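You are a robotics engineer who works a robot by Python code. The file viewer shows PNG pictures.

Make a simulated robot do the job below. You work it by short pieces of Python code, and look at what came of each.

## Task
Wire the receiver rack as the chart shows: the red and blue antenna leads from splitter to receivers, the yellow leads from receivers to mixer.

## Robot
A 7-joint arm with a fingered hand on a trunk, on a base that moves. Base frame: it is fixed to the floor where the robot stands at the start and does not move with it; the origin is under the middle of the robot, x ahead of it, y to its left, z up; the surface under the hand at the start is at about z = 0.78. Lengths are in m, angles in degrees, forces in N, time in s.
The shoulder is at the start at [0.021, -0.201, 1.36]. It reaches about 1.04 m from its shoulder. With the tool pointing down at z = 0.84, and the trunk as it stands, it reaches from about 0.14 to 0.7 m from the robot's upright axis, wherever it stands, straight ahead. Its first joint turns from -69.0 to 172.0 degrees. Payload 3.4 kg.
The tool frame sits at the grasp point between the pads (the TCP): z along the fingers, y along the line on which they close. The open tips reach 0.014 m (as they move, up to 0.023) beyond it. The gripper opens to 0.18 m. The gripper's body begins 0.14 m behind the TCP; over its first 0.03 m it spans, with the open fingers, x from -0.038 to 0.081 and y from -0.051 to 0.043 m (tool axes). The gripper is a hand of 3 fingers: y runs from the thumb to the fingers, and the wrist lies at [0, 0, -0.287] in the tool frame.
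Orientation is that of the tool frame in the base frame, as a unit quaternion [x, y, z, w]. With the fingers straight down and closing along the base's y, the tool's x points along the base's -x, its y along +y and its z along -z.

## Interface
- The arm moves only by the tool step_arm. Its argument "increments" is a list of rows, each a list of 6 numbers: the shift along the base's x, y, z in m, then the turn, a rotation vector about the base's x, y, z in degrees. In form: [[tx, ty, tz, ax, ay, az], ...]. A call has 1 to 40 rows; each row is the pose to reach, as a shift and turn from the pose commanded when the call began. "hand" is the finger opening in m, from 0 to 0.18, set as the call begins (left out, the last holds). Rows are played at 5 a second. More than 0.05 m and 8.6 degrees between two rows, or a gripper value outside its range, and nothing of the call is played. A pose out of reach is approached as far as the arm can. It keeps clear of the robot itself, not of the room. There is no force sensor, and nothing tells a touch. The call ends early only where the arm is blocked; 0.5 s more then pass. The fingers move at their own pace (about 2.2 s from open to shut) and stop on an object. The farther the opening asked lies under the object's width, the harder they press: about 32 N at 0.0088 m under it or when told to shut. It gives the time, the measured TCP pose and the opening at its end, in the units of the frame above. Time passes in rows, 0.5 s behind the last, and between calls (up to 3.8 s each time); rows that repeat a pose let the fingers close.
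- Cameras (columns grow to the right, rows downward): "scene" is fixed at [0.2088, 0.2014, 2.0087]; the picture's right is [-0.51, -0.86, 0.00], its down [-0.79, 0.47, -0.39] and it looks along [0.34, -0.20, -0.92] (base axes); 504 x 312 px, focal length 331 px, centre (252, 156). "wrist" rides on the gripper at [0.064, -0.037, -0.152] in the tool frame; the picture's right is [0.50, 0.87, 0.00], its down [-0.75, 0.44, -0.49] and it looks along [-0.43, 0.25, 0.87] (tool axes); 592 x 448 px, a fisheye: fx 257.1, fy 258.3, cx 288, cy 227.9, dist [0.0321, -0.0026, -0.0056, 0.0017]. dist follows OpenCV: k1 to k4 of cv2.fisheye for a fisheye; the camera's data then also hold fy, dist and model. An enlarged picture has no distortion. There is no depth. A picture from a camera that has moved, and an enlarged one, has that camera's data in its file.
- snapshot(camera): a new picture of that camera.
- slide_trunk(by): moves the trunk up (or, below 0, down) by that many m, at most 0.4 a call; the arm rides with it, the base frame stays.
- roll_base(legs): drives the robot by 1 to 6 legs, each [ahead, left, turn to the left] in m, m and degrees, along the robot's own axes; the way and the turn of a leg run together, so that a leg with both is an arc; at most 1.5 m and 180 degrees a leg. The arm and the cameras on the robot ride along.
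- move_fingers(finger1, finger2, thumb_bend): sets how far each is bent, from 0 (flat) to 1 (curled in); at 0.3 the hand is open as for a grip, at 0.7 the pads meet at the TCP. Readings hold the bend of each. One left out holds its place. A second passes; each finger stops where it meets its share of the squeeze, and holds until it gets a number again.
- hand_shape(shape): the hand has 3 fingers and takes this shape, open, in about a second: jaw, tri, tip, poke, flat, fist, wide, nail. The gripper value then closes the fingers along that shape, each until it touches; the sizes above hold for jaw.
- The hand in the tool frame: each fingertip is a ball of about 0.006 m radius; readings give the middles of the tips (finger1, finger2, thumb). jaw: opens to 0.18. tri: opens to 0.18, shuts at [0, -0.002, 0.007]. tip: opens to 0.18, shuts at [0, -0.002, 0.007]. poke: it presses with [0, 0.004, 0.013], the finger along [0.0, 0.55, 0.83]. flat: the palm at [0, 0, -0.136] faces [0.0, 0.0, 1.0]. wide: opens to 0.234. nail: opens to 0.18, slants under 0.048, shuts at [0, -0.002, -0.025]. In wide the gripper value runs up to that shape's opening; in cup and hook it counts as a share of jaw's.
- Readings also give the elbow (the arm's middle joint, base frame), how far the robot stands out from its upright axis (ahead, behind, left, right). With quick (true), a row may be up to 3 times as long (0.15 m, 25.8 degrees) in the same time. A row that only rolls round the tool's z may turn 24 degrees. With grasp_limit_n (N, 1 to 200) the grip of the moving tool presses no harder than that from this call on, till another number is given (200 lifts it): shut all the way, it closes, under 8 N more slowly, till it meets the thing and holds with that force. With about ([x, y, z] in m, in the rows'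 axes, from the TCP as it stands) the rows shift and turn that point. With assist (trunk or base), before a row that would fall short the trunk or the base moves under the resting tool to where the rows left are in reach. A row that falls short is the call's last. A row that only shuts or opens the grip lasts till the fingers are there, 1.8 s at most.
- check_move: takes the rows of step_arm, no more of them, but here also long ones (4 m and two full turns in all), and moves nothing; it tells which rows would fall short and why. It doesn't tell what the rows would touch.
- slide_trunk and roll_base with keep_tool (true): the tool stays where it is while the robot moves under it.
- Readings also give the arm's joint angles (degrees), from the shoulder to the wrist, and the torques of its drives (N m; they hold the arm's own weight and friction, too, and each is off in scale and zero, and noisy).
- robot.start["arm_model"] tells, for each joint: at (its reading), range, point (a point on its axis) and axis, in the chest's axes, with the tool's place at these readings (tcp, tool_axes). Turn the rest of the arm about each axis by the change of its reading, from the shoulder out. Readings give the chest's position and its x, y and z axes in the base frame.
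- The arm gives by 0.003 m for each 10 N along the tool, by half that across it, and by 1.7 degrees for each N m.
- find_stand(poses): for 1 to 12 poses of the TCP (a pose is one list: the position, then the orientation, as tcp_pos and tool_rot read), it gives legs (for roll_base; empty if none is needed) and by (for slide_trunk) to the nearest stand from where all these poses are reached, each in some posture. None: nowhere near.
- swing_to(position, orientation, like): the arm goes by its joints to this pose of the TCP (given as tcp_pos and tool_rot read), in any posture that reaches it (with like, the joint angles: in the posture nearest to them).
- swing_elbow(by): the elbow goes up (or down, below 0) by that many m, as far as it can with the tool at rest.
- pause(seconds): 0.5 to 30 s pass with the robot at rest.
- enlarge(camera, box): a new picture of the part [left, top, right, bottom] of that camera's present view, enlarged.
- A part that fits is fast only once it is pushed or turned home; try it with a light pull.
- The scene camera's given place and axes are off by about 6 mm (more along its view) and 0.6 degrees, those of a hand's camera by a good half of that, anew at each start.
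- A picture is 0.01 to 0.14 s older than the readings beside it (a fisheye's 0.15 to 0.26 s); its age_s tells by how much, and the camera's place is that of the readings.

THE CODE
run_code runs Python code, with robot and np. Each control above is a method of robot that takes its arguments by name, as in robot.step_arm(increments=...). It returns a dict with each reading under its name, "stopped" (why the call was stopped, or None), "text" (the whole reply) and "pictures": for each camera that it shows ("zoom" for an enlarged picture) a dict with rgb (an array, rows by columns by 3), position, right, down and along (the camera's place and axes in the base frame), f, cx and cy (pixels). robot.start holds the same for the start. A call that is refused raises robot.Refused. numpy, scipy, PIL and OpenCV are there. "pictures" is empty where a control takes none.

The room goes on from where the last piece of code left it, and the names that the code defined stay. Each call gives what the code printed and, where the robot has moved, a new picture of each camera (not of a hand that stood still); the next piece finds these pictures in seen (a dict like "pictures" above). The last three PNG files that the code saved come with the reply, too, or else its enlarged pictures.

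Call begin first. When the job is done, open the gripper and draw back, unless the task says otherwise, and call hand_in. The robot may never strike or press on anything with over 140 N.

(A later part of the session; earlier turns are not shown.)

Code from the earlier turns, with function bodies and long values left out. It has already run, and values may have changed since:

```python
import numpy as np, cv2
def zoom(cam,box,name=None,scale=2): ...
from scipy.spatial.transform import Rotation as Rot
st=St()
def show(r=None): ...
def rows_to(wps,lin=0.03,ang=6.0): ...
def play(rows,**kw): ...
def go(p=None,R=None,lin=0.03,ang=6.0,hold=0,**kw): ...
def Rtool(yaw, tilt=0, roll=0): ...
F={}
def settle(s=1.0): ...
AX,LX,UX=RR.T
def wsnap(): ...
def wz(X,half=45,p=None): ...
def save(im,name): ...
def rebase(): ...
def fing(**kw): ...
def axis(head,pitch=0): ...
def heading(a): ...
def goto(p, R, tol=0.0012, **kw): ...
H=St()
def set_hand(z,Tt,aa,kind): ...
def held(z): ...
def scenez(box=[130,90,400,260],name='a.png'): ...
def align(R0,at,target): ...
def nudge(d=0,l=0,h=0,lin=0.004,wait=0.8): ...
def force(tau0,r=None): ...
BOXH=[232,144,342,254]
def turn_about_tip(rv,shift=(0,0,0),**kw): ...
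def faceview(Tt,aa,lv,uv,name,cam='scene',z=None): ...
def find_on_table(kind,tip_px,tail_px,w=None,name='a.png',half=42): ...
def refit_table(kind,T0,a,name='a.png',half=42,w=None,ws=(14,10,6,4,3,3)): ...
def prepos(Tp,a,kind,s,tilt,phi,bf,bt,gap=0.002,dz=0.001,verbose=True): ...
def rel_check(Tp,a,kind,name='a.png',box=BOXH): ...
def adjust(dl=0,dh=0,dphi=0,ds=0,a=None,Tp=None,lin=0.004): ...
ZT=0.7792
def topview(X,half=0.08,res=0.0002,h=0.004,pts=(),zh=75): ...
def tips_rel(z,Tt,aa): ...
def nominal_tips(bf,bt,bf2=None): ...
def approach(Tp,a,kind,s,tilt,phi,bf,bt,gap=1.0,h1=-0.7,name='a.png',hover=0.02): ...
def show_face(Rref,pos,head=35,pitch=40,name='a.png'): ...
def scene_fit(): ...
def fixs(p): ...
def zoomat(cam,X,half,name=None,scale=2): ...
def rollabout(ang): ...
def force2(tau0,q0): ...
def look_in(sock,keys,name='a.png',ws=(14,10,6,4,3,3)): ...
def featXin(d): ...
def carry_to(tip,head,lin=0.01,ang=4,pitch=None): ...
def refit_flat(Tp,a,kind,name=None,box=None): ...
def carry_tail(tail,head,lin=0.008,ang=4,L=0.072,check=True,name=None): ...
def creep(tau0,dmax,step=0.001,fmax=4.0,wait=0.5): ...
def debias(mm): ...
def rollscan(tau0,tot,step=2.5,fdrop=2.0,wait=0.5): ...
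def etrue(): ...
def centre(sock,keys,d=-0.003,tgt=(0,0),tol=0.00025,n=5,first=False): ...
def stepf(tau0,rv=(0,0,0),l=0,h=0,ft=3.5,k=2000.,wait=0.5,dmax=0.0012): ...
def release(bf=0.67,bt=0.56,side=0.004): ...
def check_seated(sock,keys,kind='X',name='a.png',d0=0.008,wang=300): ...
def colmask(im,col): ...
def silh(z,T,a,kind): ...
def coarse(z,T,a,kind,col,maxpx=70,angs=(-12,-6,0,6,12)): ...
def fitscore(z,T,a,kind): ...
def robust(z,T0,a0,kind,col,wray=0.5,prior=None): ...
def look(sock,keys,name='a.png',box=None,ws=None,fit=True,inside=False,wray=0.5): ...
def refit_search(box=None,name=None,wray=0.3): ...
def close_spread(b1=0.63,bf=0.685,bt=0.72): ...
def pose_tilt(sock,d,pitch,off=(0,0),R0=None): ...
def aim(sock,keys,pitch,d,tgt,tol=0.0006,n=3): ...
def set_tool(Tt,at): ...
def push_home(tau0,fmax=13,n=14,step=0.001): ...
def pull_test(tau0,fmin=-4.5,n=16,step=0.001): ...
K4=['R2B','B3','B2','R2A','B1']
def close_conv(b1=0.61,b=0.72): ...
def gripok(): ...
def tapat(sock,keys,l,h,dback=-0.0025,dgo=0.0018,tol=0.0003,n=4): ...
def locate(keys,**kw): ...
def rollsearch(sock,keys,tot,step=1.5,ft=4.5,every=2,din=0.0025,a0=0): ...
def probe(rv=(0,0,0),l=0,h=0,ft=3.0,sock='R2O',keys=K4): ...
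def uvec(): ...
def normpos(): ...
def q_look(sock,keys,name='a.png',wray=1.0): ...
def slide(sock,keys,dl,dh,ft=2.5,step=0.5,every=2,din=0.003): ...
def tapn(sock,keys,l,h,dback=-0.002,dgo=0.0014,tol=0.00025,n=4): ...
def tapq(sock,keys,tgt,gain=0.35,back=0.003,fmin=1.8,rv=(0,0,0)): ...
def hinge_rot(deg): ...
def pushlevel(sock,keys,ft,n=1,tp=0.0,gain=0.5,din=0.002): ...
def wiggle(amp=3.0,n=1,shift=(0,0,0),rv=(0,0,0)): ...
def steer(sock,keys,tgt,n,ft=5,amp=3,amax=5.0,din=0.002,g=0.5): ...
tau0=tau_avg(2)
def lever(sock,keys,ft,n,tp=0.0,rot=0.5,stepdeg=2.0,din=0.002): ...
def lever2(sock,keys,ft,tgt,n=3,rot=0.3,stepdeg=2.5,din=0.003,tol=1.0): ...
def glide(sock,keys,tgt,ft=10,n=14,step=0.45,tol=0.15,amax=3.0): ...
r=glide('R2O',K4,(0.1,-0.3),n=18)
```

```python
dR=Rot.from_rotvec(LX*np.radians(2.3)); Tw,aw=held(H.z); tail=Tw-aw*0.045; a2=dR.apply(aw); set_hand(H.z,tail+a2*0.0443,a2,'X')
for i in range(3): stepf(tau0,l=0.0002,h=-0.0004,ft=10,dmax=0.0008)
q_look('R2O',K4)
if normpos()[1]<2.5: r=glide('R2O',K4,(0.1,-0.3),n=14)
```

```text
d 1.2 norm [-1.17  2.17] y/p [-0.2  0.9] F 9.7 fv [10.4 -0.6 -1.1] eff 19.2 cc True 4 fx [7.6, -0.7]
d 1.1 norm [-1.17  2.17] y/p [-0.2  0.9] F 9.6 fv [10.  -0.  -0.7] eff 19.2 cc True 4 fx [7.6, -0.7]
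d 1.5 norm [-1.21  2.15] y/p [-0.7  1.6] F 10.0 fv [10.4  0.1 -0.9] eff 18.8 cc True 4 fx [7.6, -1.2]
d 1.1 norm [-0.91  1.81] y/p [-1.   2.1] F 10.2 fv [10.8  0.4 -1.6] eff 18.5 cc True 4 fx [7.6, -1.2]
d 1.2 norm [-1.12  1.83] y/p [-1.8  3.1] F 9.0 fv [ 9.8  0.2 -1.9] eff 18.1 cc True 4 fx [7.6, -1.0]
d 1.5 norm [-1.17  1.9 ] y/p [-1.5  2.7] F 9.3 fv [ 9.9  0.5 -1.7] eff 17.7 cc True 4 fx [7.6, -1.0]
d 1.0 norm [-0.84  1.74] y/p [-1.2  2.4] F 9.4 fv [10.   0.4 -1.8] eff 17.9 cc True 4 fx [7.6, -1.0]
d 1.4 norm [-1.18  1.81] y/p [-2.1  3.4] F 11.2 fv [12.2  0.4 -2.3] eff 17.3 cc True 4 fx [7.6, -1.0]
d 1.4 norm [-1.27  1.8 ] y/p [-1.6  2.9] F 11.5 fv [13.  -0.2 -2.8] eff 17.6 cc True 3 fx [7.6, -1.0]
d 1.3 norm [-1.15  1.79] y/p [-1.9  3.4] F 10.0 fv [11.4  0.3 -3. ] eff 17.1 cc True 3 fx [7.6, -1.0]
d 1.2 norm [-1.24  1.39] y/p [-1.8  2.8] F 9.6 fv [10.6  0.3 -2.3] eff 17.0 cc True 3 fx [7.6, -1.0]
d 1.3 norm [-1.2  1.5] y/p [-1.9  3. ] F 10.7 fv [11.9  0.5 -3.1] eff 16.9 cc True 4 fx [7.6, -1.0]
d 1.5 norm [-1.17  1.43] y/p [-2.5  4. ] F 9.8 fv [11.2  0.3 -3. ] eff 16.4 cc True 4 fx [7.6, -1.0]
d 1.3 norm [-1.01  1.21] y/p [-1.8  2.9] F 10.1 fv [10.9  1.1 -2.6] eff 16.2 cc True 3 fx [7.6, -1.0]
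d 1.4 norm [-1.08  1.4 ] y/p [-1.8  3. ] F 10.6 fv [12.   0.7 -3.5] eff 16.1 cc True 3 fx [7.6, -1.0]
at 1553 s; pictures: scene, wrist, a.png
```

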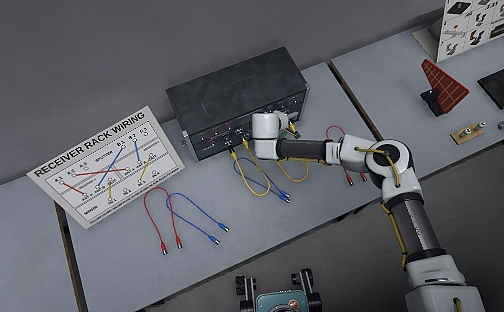

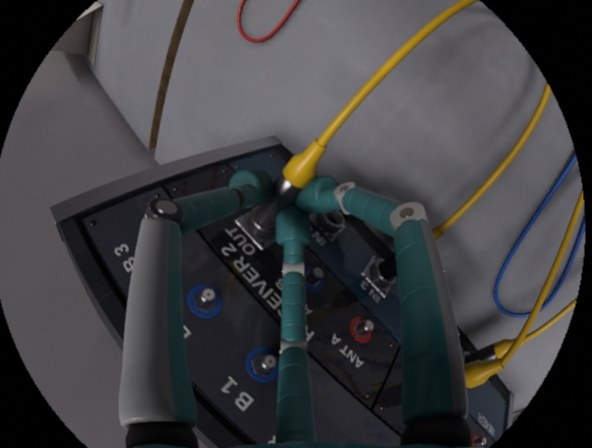

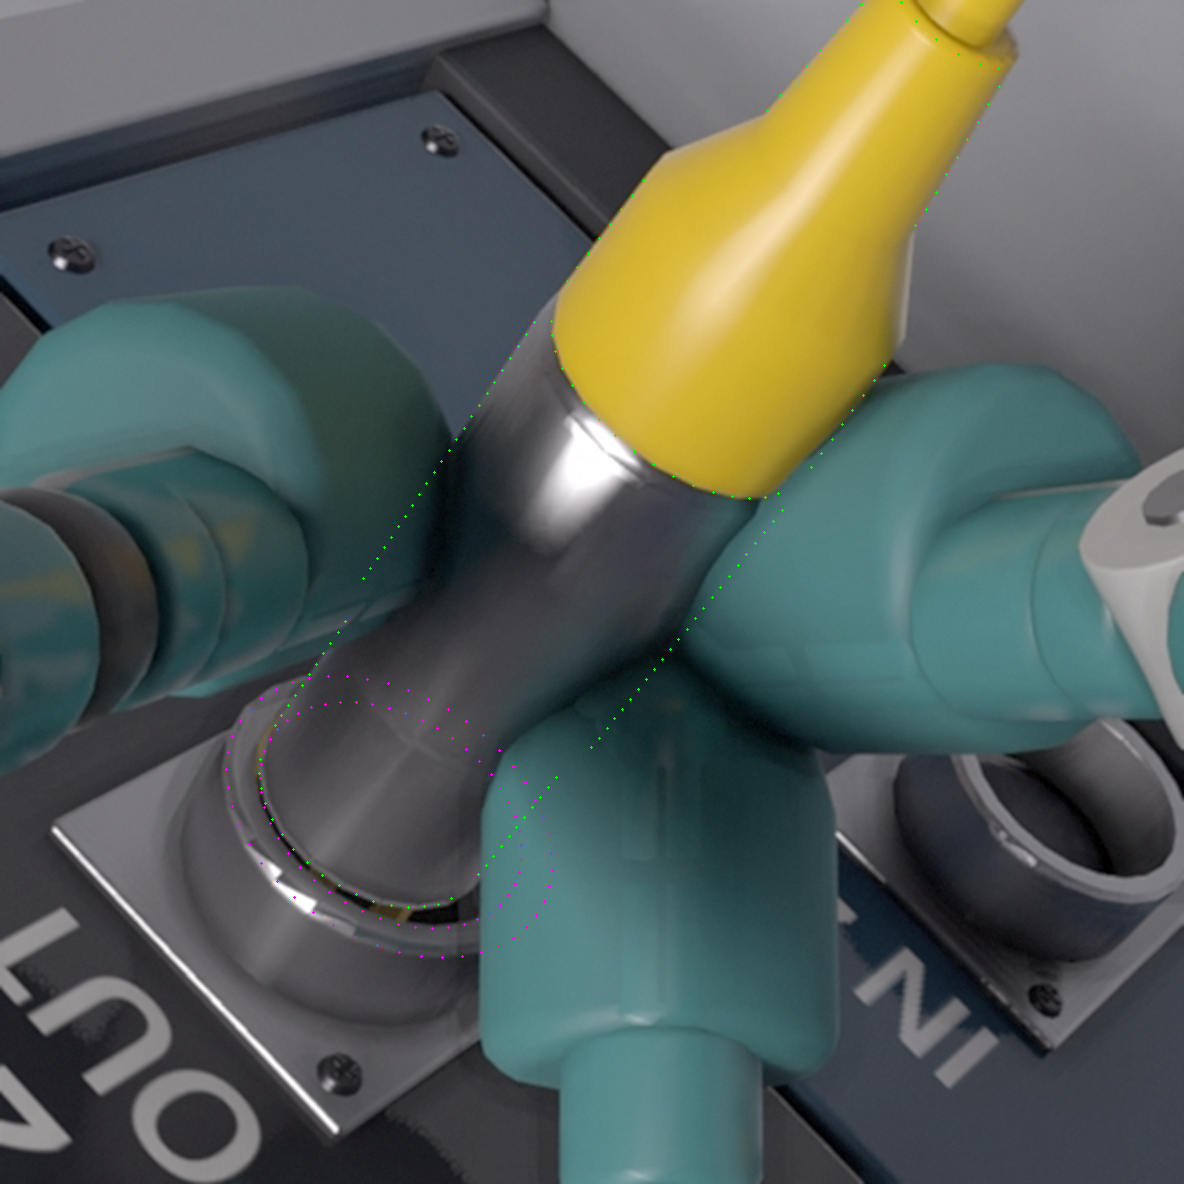

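```python
for i in range(7):
    hinge_rot(2.2); stepf(tau0,ft=8,dmax=0.001); e,al=q_look('R2O',K4)
    if np.linalg.norm(normpos())>3.5 or np.degrees(np.arcsin(H.at[2]))>31: break
print(H.Tt,H.at)
```

```text
d 1.5 norm [-0.79  0.97] y/p [-2.3  3.2] F 9.2 fv [ 9.9  0.9 -2.1] eff 18.2 cc True 3 fx [6.7, -2.7]
d 1.7 norm [-0.68  0.97] y/p [-3.1  3.8] F 9.1 fv [ 8.8  1.5 -0.9] eff 20.1 cc True 3 fx [6.9, -2.7]
d 1.2 norm [-0.49  0.61] y/p [-3.3  3.6] F 8.3 fv [6.9 2.1 0.4] eff 22.5 cc True 3 fx [6.2, -3.6]
d 0.8 norm [-0.57  0.62] y/p [-3.   3.4] F 7.7 fv [6.9 1.2 0.2] eff 25.0 cc True 4 fx [6.2, -3.0]
d 0.5 norm [-0.46  0.5 ] y/p [-4.1  3.8] F 7.9 fv [6.4 1.8 0.6] eff 27.2 cc True 4 fx [6.2, -3.9]
d 0.6 norm [-0.42  0.64] y/p [-4.   3.6] F 8.9 fv [7.1 1.7 0.9] eff 29.6 cc True 4 fx [6.2, -3.9]
d 0.5 norm [-0.36  0.4 ] y/p [-3.7  3.2] F 7.2 fv [4.2 2.6 1.5] eff 31.9 cc True 4 fx [6.2, -5.4]
[-0.0201 -0.011   0.028 ] [-0.8465 -0.0659  0.5284]
at 1569 s; pictures: scene, wrist, a.png
```

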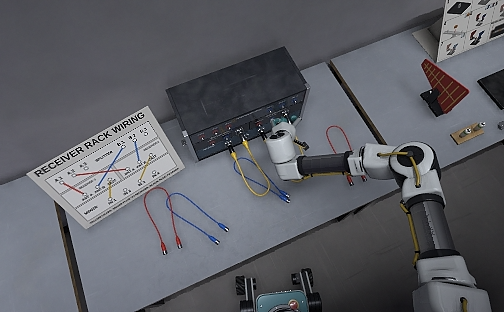

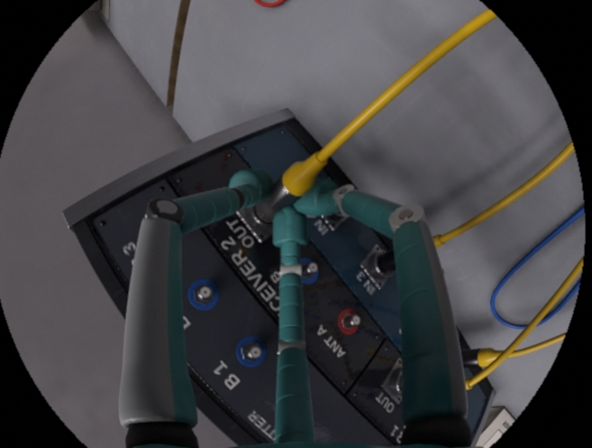

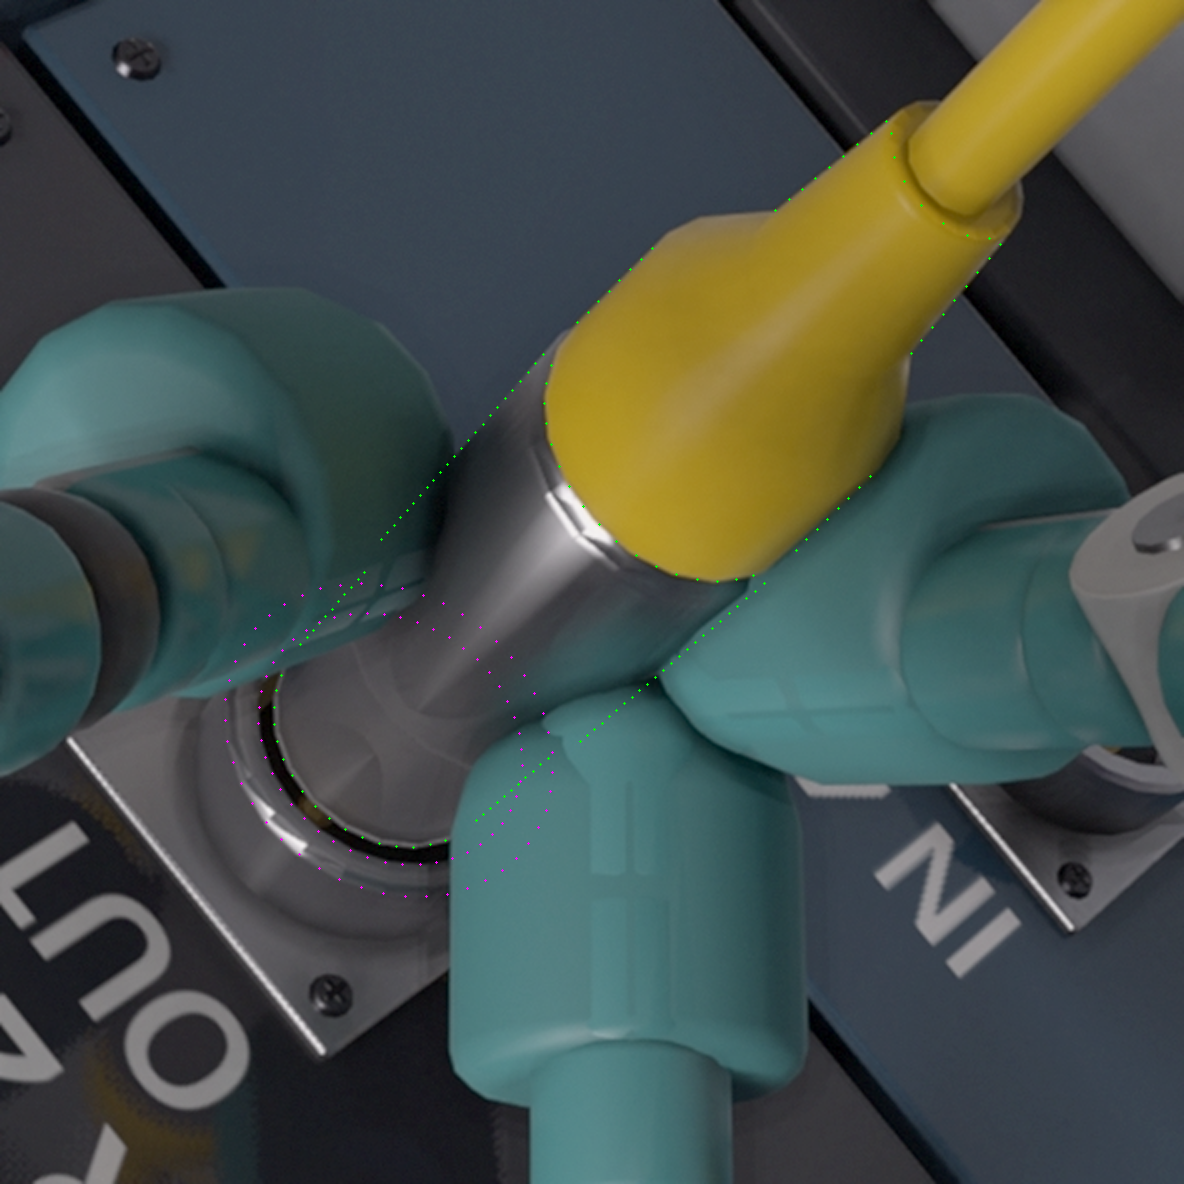

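```python
for i in range(4):
    stepf(tau0,l=0.0002,h=-0.0003,ft=2.5); e,al=q_look('R2O',K4)
for i in range(4):
    stepf(tau0,rv=(LX*0.7+UX*0.7),l=0.0002,h=-0.0003,ft=2.5); e,al=q_look('R2O',K4)
    if e[0]>0.002: break
```

```text
d 0.6 norm [-0.36  0.42] y/p [-3.9  3.4] F 6.7 fv [3.9 2.8 1.1] eff 31.8 cc True 4 fx [6.2, -5.4]
d 0.6 norm [-0.37  0.4 ] y/p [-4.3  3.6] F 5.8 fv [2.3 3.4 1.4] eff 31.9 cc True 4 fx [4.7, -4.5]
d 0.5 norm [-0.42  0.48] y/p [-4.2  3.5] F 4.7 fv [1.6 2.8 1.4] eff 31.9 cc True 4 fx [4.7, -5.2]
d 0.6 norm [-0.27  0.35] y/p [-5.4  3.1] F 4.3 fv [-0.8  4.4  2.5] eff 33.0 cc True 4 fx [4.7, -6.4]
d -0.1 norm [-0.26 -0.04] y/p [-6.6  3.3] F 2.9 fv [-1.9  4.3  2.1] eff 33.2 cc True 4 fx [4.2, -6.6]
d -0.1 norm [-0.19 -0.2 ] y/p [-6.6  2.6] F 2.4 fv [-2.4  4.3  2.2] eff 33.3 cc True 4 fx [3.9, -6.6]
d -0.2 norm [-0.14 -0.24] y/p [-5.9  3.4] F 2.0 fv [-2.2  4.2  1.7] eff 32.1 cc True 4 fx [3.4, -7.0]
d -0.3 norm [ 0.08 -0.21] y/p [-4.9  2.5] F 3.1 fv [0.1 2.9 1.2] eff 32.2 cc True 4 fx [3.7, -7.1]
at 1577 s; pictures: scene, wrist, a.png
```

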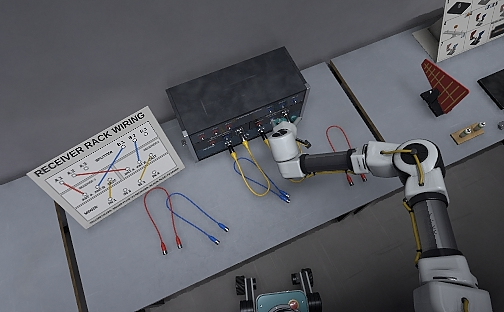

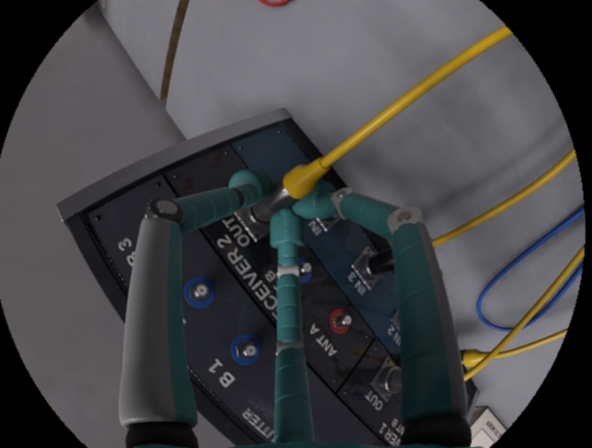

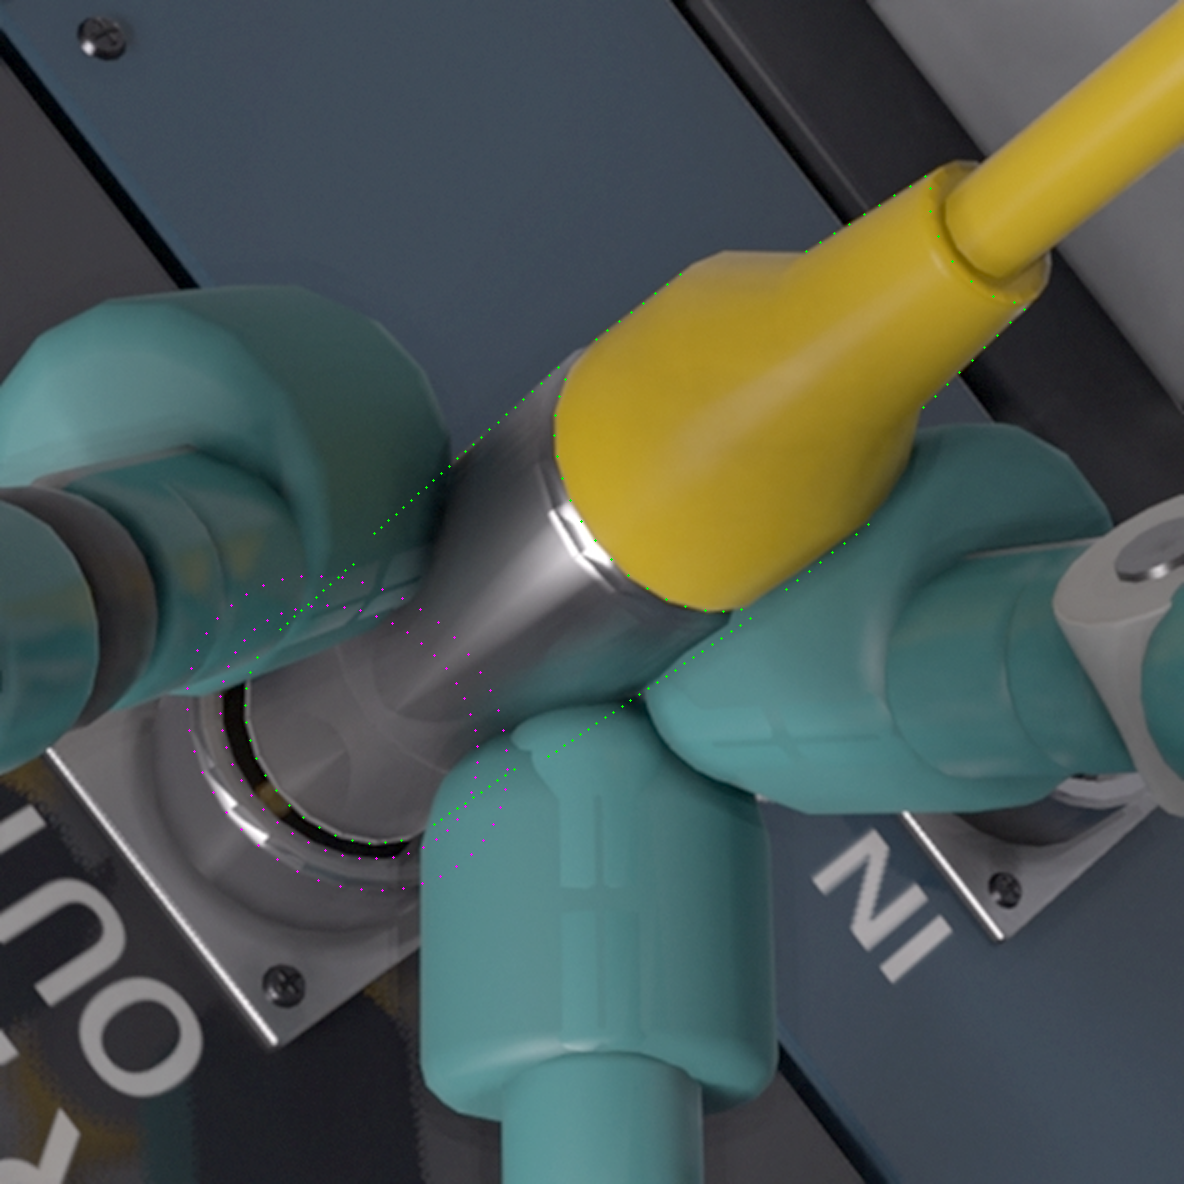

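```python
for i in range(5):
    al=np.degrees(H.al[1:]); m=np.linalg.norm(al); ex=al*min(1,1.0/m) if m>2 else al*0
    turn_about_tip(LX*ex[1]-UX*ex[0],shift=(0.0007,0,0),ang=3); settle(0.5); e,al=q_look('R2O',K4)
    if e[0]>0.003 or np.linalg.norm(normpos())>2.5 and e[0]<0.001: break
```

```text
d 0.0 norm [0.02 0.28] y/p [-3.1  2.4] F 3.3 fv [0.7 2.7 1. ] eff 31.3 cc True 4 fx [3.7, -7.1]
d 0.1 norm [0.06 0.24] y/p [-2.1  2.4] F 4.3 fv [1.9 2.9 0.6] eff 30.8 cc True 4 fx [3.7, -7.1]
d 0.0 norm [0.1  0.26] y/p [-1.7  1.9] F 5.3 fv [2.9 3.1 0.5] eff 30.7 cc True 4 fx [3.7, -6.5]
d 0.3 norm [0.16 0.45] y/p [-0.2  1.4] F 6.9 fv [ 5.2  2.8 -0.1] eff 30.1 cc True 4 fx [3.7, -6.5]
d 0.2 norm [0.12 0.49] y/p [-0.1  0.9] F 7.4 fv [5.7 2.4 0.2] eff 30.5 cc True 4 fx [3.7, -6.5]
at 1583 s; pictures: scene, wrist, a.png
```

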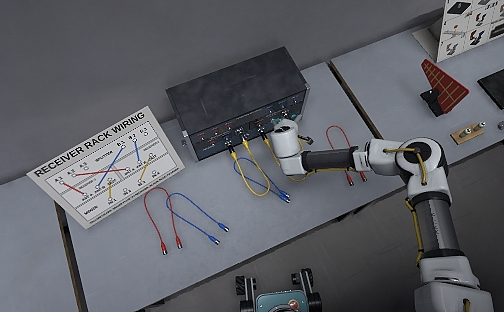

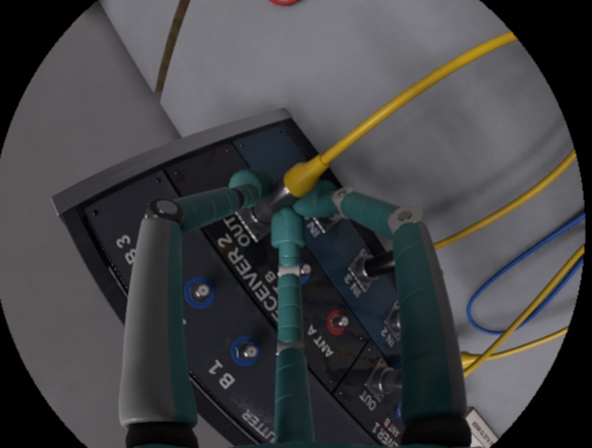

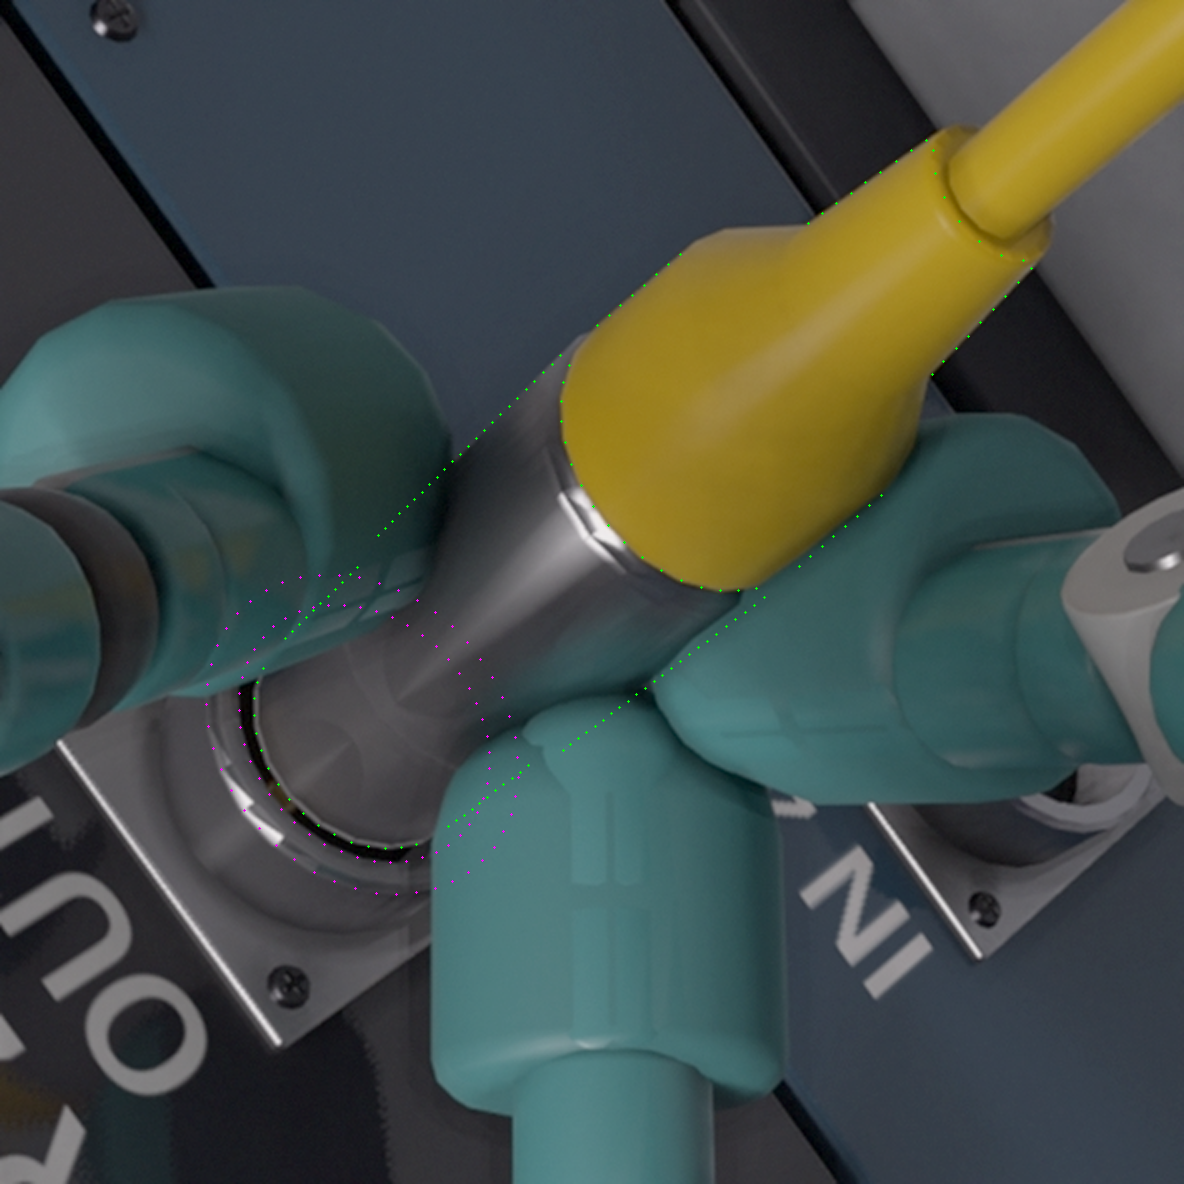

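```python
for i in range(9):
    al=H.al[1:]; sh=np.clip(al*0.03*0.5,-0.0005,0.0005)
    nudge(d=0.001,l=sh[0],h=sh[1]-0.0001,wait=0.5); e,al=q_look('R2O',K4)
    if e[0]>0.003 or np.linalg.norm(normpos())>1.8 or np.abs(al).max()>6 or force(tau0)>22 or st.r['fingertips'][0][0]>0.012: break
```

```text
d 0.3 norm [0.14 0.51] y/p [-0.   0.7] F 9.9 fv [ 9.1  1.9 -0.5] eff 30.6 cc True 4 fx [4.6, -6.5]
d 0.3 norm [0.06 0.49] y/p [-0.1  1.9] F 11.4 fv [10.4  2.8 -1. ] eff 29.6 cc True 4 fx [4.6, -4.8]
d 0.2 norm [0.12 0.49] y/p [-0.1  1.3] F 12.3 fv [11.3  3.  -1.3] eff 30.0 cc True 4 fx [4.6, -4.8]
d 0.1 norm [0.09 0.38] y/p [-0.1  0.9] F 13.7 fv [13.8  2.2 -2. ] eff 30.2 cc True 4 fx [4.6, -4.8]
d 0.3 norm [0.14 0.43] y/p [-0.  1.] F 14.9 fv [16.3  1.3 -2.9] eff 30.1 cc True 4 fx [6.5, -4.0]
d 0.3 norm [0.12 0.48] y/p [0. 1.] F 15.1 fv [17.2  0.9 -3.4] eff 30.1 cc True 4 fx [6.5, -4.0]
d 0.5 norm [0.03 0.63] y/p [0.1 0.8] F 15.1 fv [17.   0.8 -3.1] eff 30.2 cc True 4 fx [6.5, -2.9]
d 0.4 norm [0.01 0.6 ] y/p [0.  0.7] F 15.0 fv [16.1  1.3 -2.4] eff 30.3 cc True 4 fx [6.5, -2.9]
d 0.2 norm [-0.01  0.32] y/p [-0.1  0.6] F 15.1 fv [16.8  0.9 -3. ] eff 30.4 cc True 4 fx [6.7, -2.9]
at 1591 s; pictures: scene, wrist, a.png
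```

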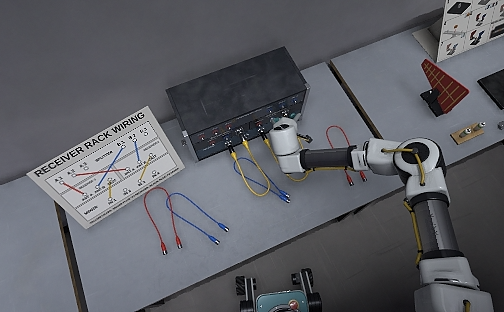

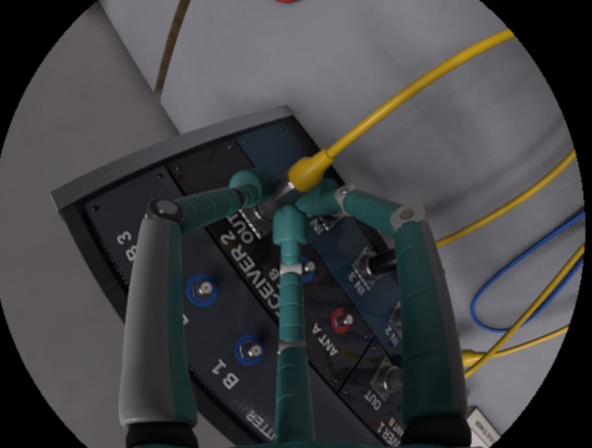

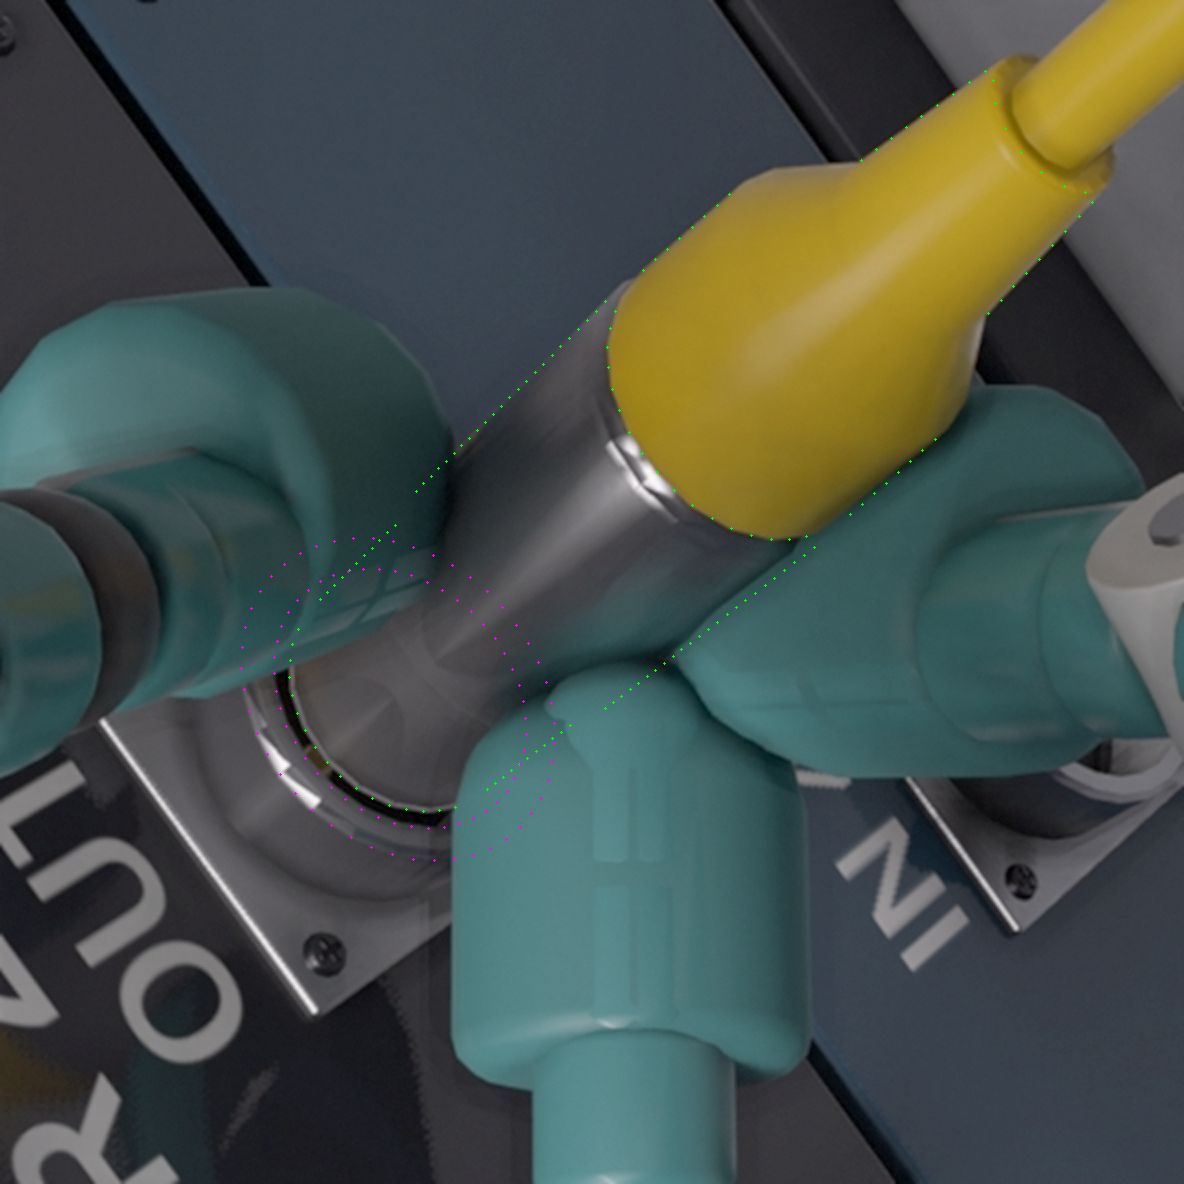

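```python
for i in range(5): stepf(tau0,ft=6)
q_look('R2O',K4)
def lean():
    u=uvec(); return np.degrees(np.arctan2(u[1],u[2]))
def rollgo(sock,keys,tot,tgt=(0,0.1),ft=6,step=2.0,din=0.003):
    n=int(round(abs(tot)/step)); sg=np.sign(tot)
    for i in range(n):
        er=np.array(tgt)-normpos(); al=np.degrees(H.al[1:]); sh=np.clip(er*0.4,-0.25,0.25)/1000
        ex=np.clip(al,-1.5,1.5)*0.4 if np.linalg.norm(al)>1.5 else al*0
        if not H.ccok: sh*=0
        dd,f=stepf(tau0,rv=AX*step*sg+LX*ex[1]-UX*ex[0],l=sh[0],h=sh[1],ft=ft,dmax=0.0008); print('lean %.0f'%lean(),end=' '); e,a=q_look(sock,keys)
        if e[0]>din: print('IN'); return 1
        if np.abs(a).max()>7 or np.linalg.norm(normpos())>2 or abs(st.r['fingertips'][0][0])>0.0125: return -1
    return 0
print(lean()); r=rollgo('R2O',K4,-22)
```

```text
d 0.2 norm [0.31 0.42] y/p [ 0.  -0.1] F 8.9 fv [7.1 2.6 0.2] eff 31.3 cc True 4 fx [5.7, -3.8]
24.955987818982084
lean 27 d 0.1 norm [1.19 0.16] y/p [-0. -0.] F 5.8 fv [4.4 2.2 0.1] eff 31.2 cc True 4 fx [5.7, -3.8]
lean 29 d 0.2 norm [1.26 0.17] y/p [ 0.1 -0.4] F 4.9 fv [3.1 1.8 0.9] eff 31.4 cc True 4 fx [5.7, -3.8]
lean 31 d 0.3 norm [1.02 0.13] y/p [0.3 0.1] F 5.0 fv [ 4.8  0.9 -0.5] eff 30.9 cc True 4 fx [5.7, -3.8]
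lean 33 d 0.3 norm [0.95 0.  ] y/p [0.2 0.2] F 6.9 fv [ 7.4  0.5 -1.2] eff 30.9 cc True 4 fx [5.7, -3.8]
lean 35 d 0.2 norm [ 0.88 -0.13] y/p [0.4 0.2] F 6.8 fv [ 7.9 -0.6 -1. ] eff 30.8 cc True 4 fx [5.7, -3.8]
lean 37 d 0.6 norm [0.77 0.12] y/p [1.1 0.7] F 4.3 fv [ 5.1 -0.3 -0.9] eff 30.3 cc True 4 fx [5.7, -4.1]
lean 39 d 0.8 norm [ 1.3 -2.4] y/p [ 9.8 -0.6] F 2.8 fv [ 4.8  0.5 -3.5] eff 25.2 cc True 4 fx [7.4, -2.0]
at 1604 s; pictures: scene, wrist, a.png
```

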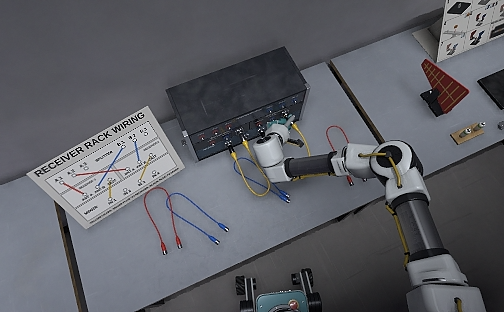

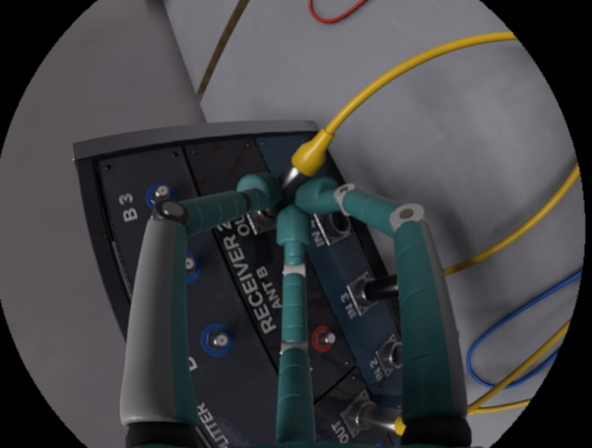

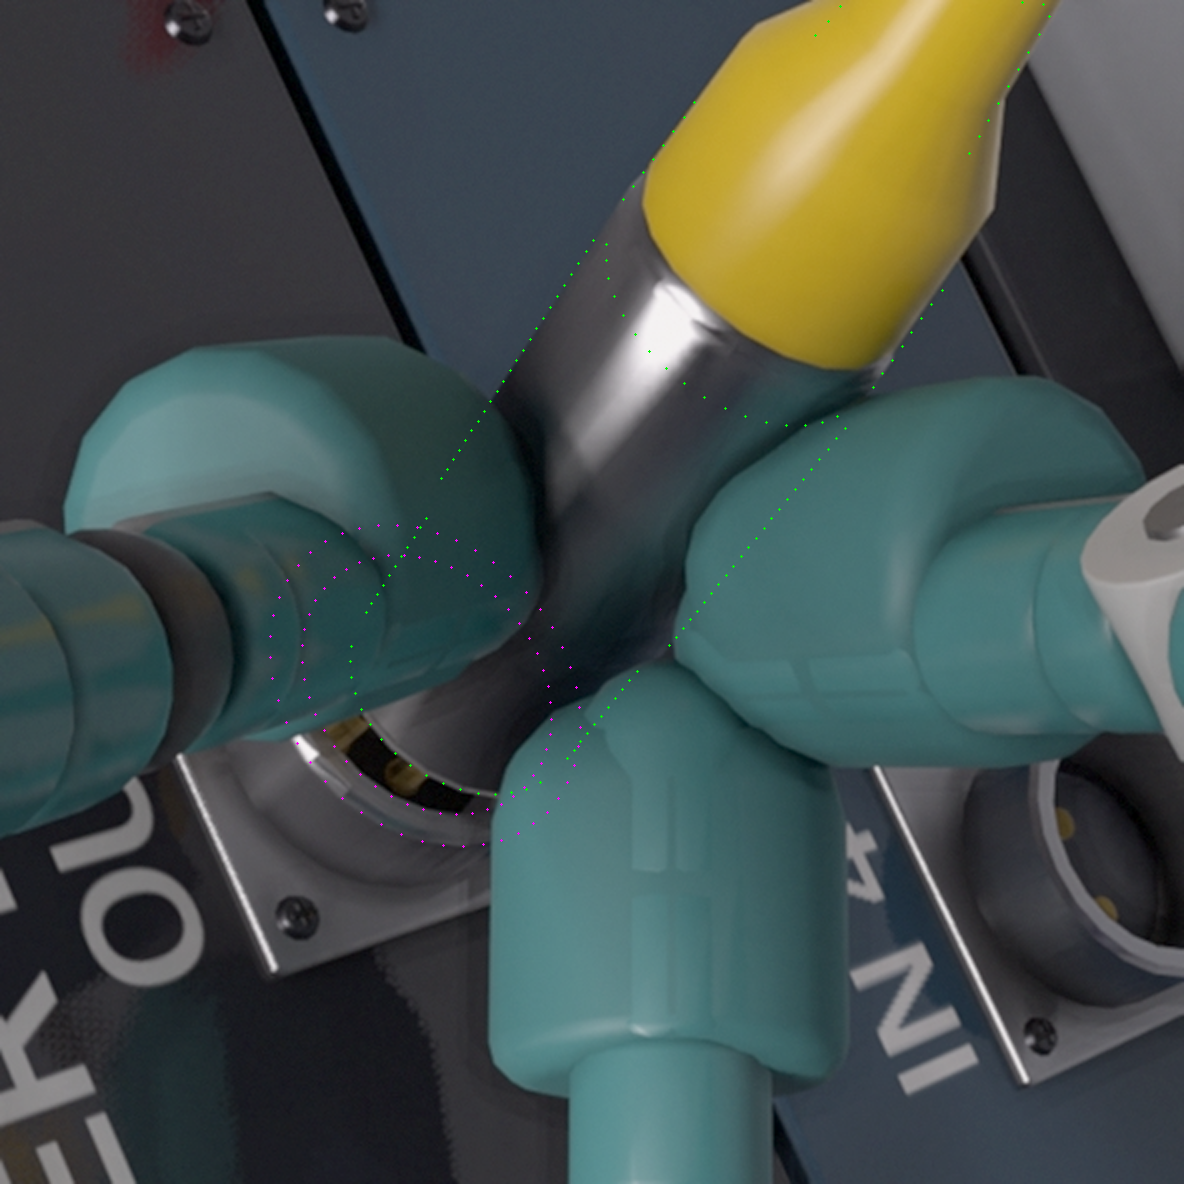

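```python
print(st.r['bend'],st.r['fingertips'])
a0=st.R.apply(H.at); print(heading(a0),np.degrees(np.arcsin(a0[2])),H.Tt)
tip0=st.p+st.R.apply(H.Tt)
Rf=Rot.from_rotvec(axis(-30)*np.radians(10))*align(st.R,H.at,axis(-30,0))
tipf=np.array([0.638,-0.272,ZT+0.017])
pf=tipf-Rf.apply(H.Tt)
print('tips z',(pf+Rf.apply(np.array(st.r['fingertips'])))[:,2]-ZT)
r=play(rows_to([(st.p-AX*0.02,st.R),(pf+[0,0,0.02],Rf)],0.03,8)+rows_to([(st.p,st.R)],0.03,8)[:0]+[(pf+[0,0,0.01],Rf),(pf+[0,0,0.003],Rf),(pf,Rf)])
settle(0.5); show(); print(st.r['bend'],st.r['fingertips'])
z=zoom('wrist',BOXH,'a.png')
```

```text
[0.69, 0.71, 0.69] [[0.0074, 0.0047, 0.0082], [-0.002, 0.0029, 0.0038], [0.0001, -0.0163, 0.0097]]
3.3962493026545766 -0.8289999316630707 [-0.0148 -0.0076  0.0294]
tips z [0.0182 0.026  0.0312]
t 1606.7 pos [ 0.6235 -0.2439  0.8054] dp [-1.0949 -0.2126 -3.4942] drot [ 0.11 -0.15 -0.09] gap 0.0003 stop None 
  q [66.7, 1.2, -116.7, 53.4, 46.9, -77.6, -15.8] tau [22.49, -2.0, 4.44, -0.62, -0.91, -0.35, 0.03]
[0.71, 0.71, 0.7] [[0.0046, -0.0045, 0.0045], [-0.0033, 0.0034, 0.0049], [0.0001, -0.01, 0.0092]]
at 1607 s; pictures: scene, wrist, a.png
```

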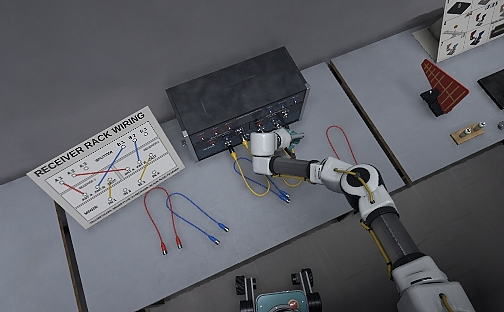

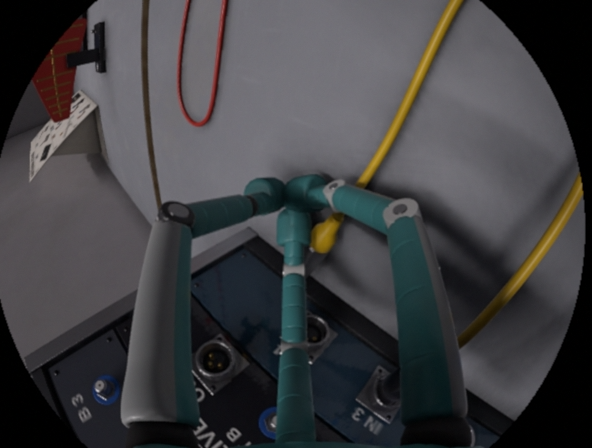

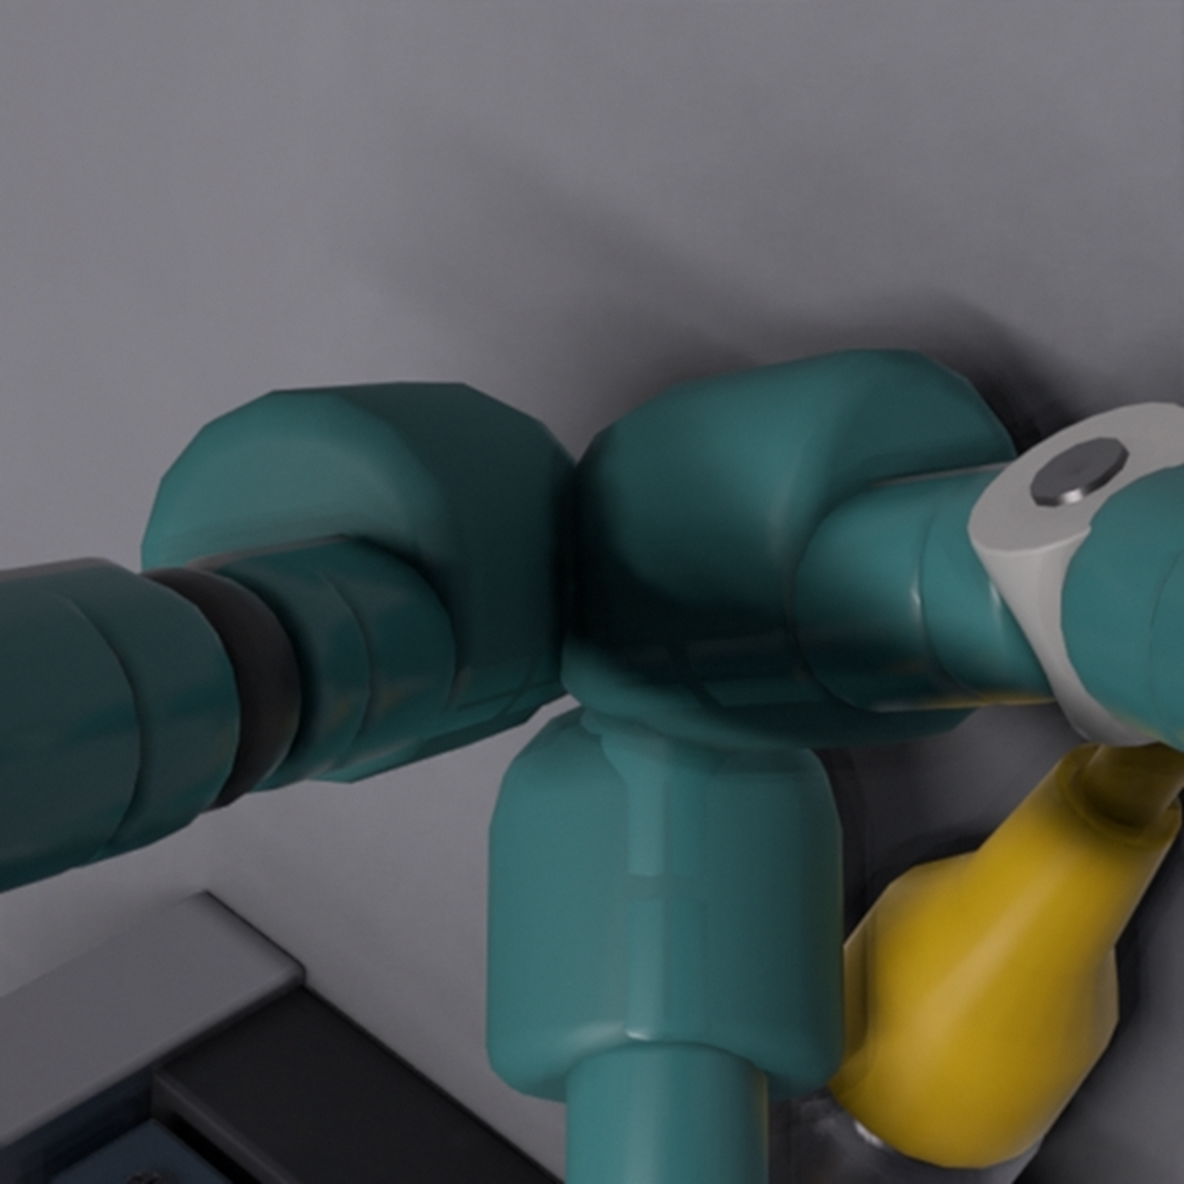

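```python
go(st.p+np.array([-0.03,0,0.06])); fing(finger1=0.55,finger2=0.55,thumb_bend=0.55)
goto(np.array([0.60,-0.23,0.87]),Rtool(-15,20)); rebase(); show()
w=wsnap(); save(w['rgb'],'b.png')
z=wz(F['R2O'],30,w); save(z['rgb'],'a.png')
scenez([190,100,420,240],'c.png')
```

```text
bend [0.55, 0.55, 0.55] gap 0.0541 tips [[34.6, 20.0, 7.2], [-35.2, 20.1, 6.1], [0.4, -39.5, 6.7]]
t 1611.6 pos [ 0.5998 -0.2295  0.8671] dp [0.2152 0.2234 0.1612] drot [0.02 0.01 0.06] gap 0.0546 stop None 
  q [74.0, 31.5, -104.1, 89.9, 55.5, -57.4, -27.3] tau [21.35, 0.26, 7.38, 1.68, -0.96, 0.1, 0.07]
at 1612 s; pictures: scene, wrist, b.png, a.png, c.png
```

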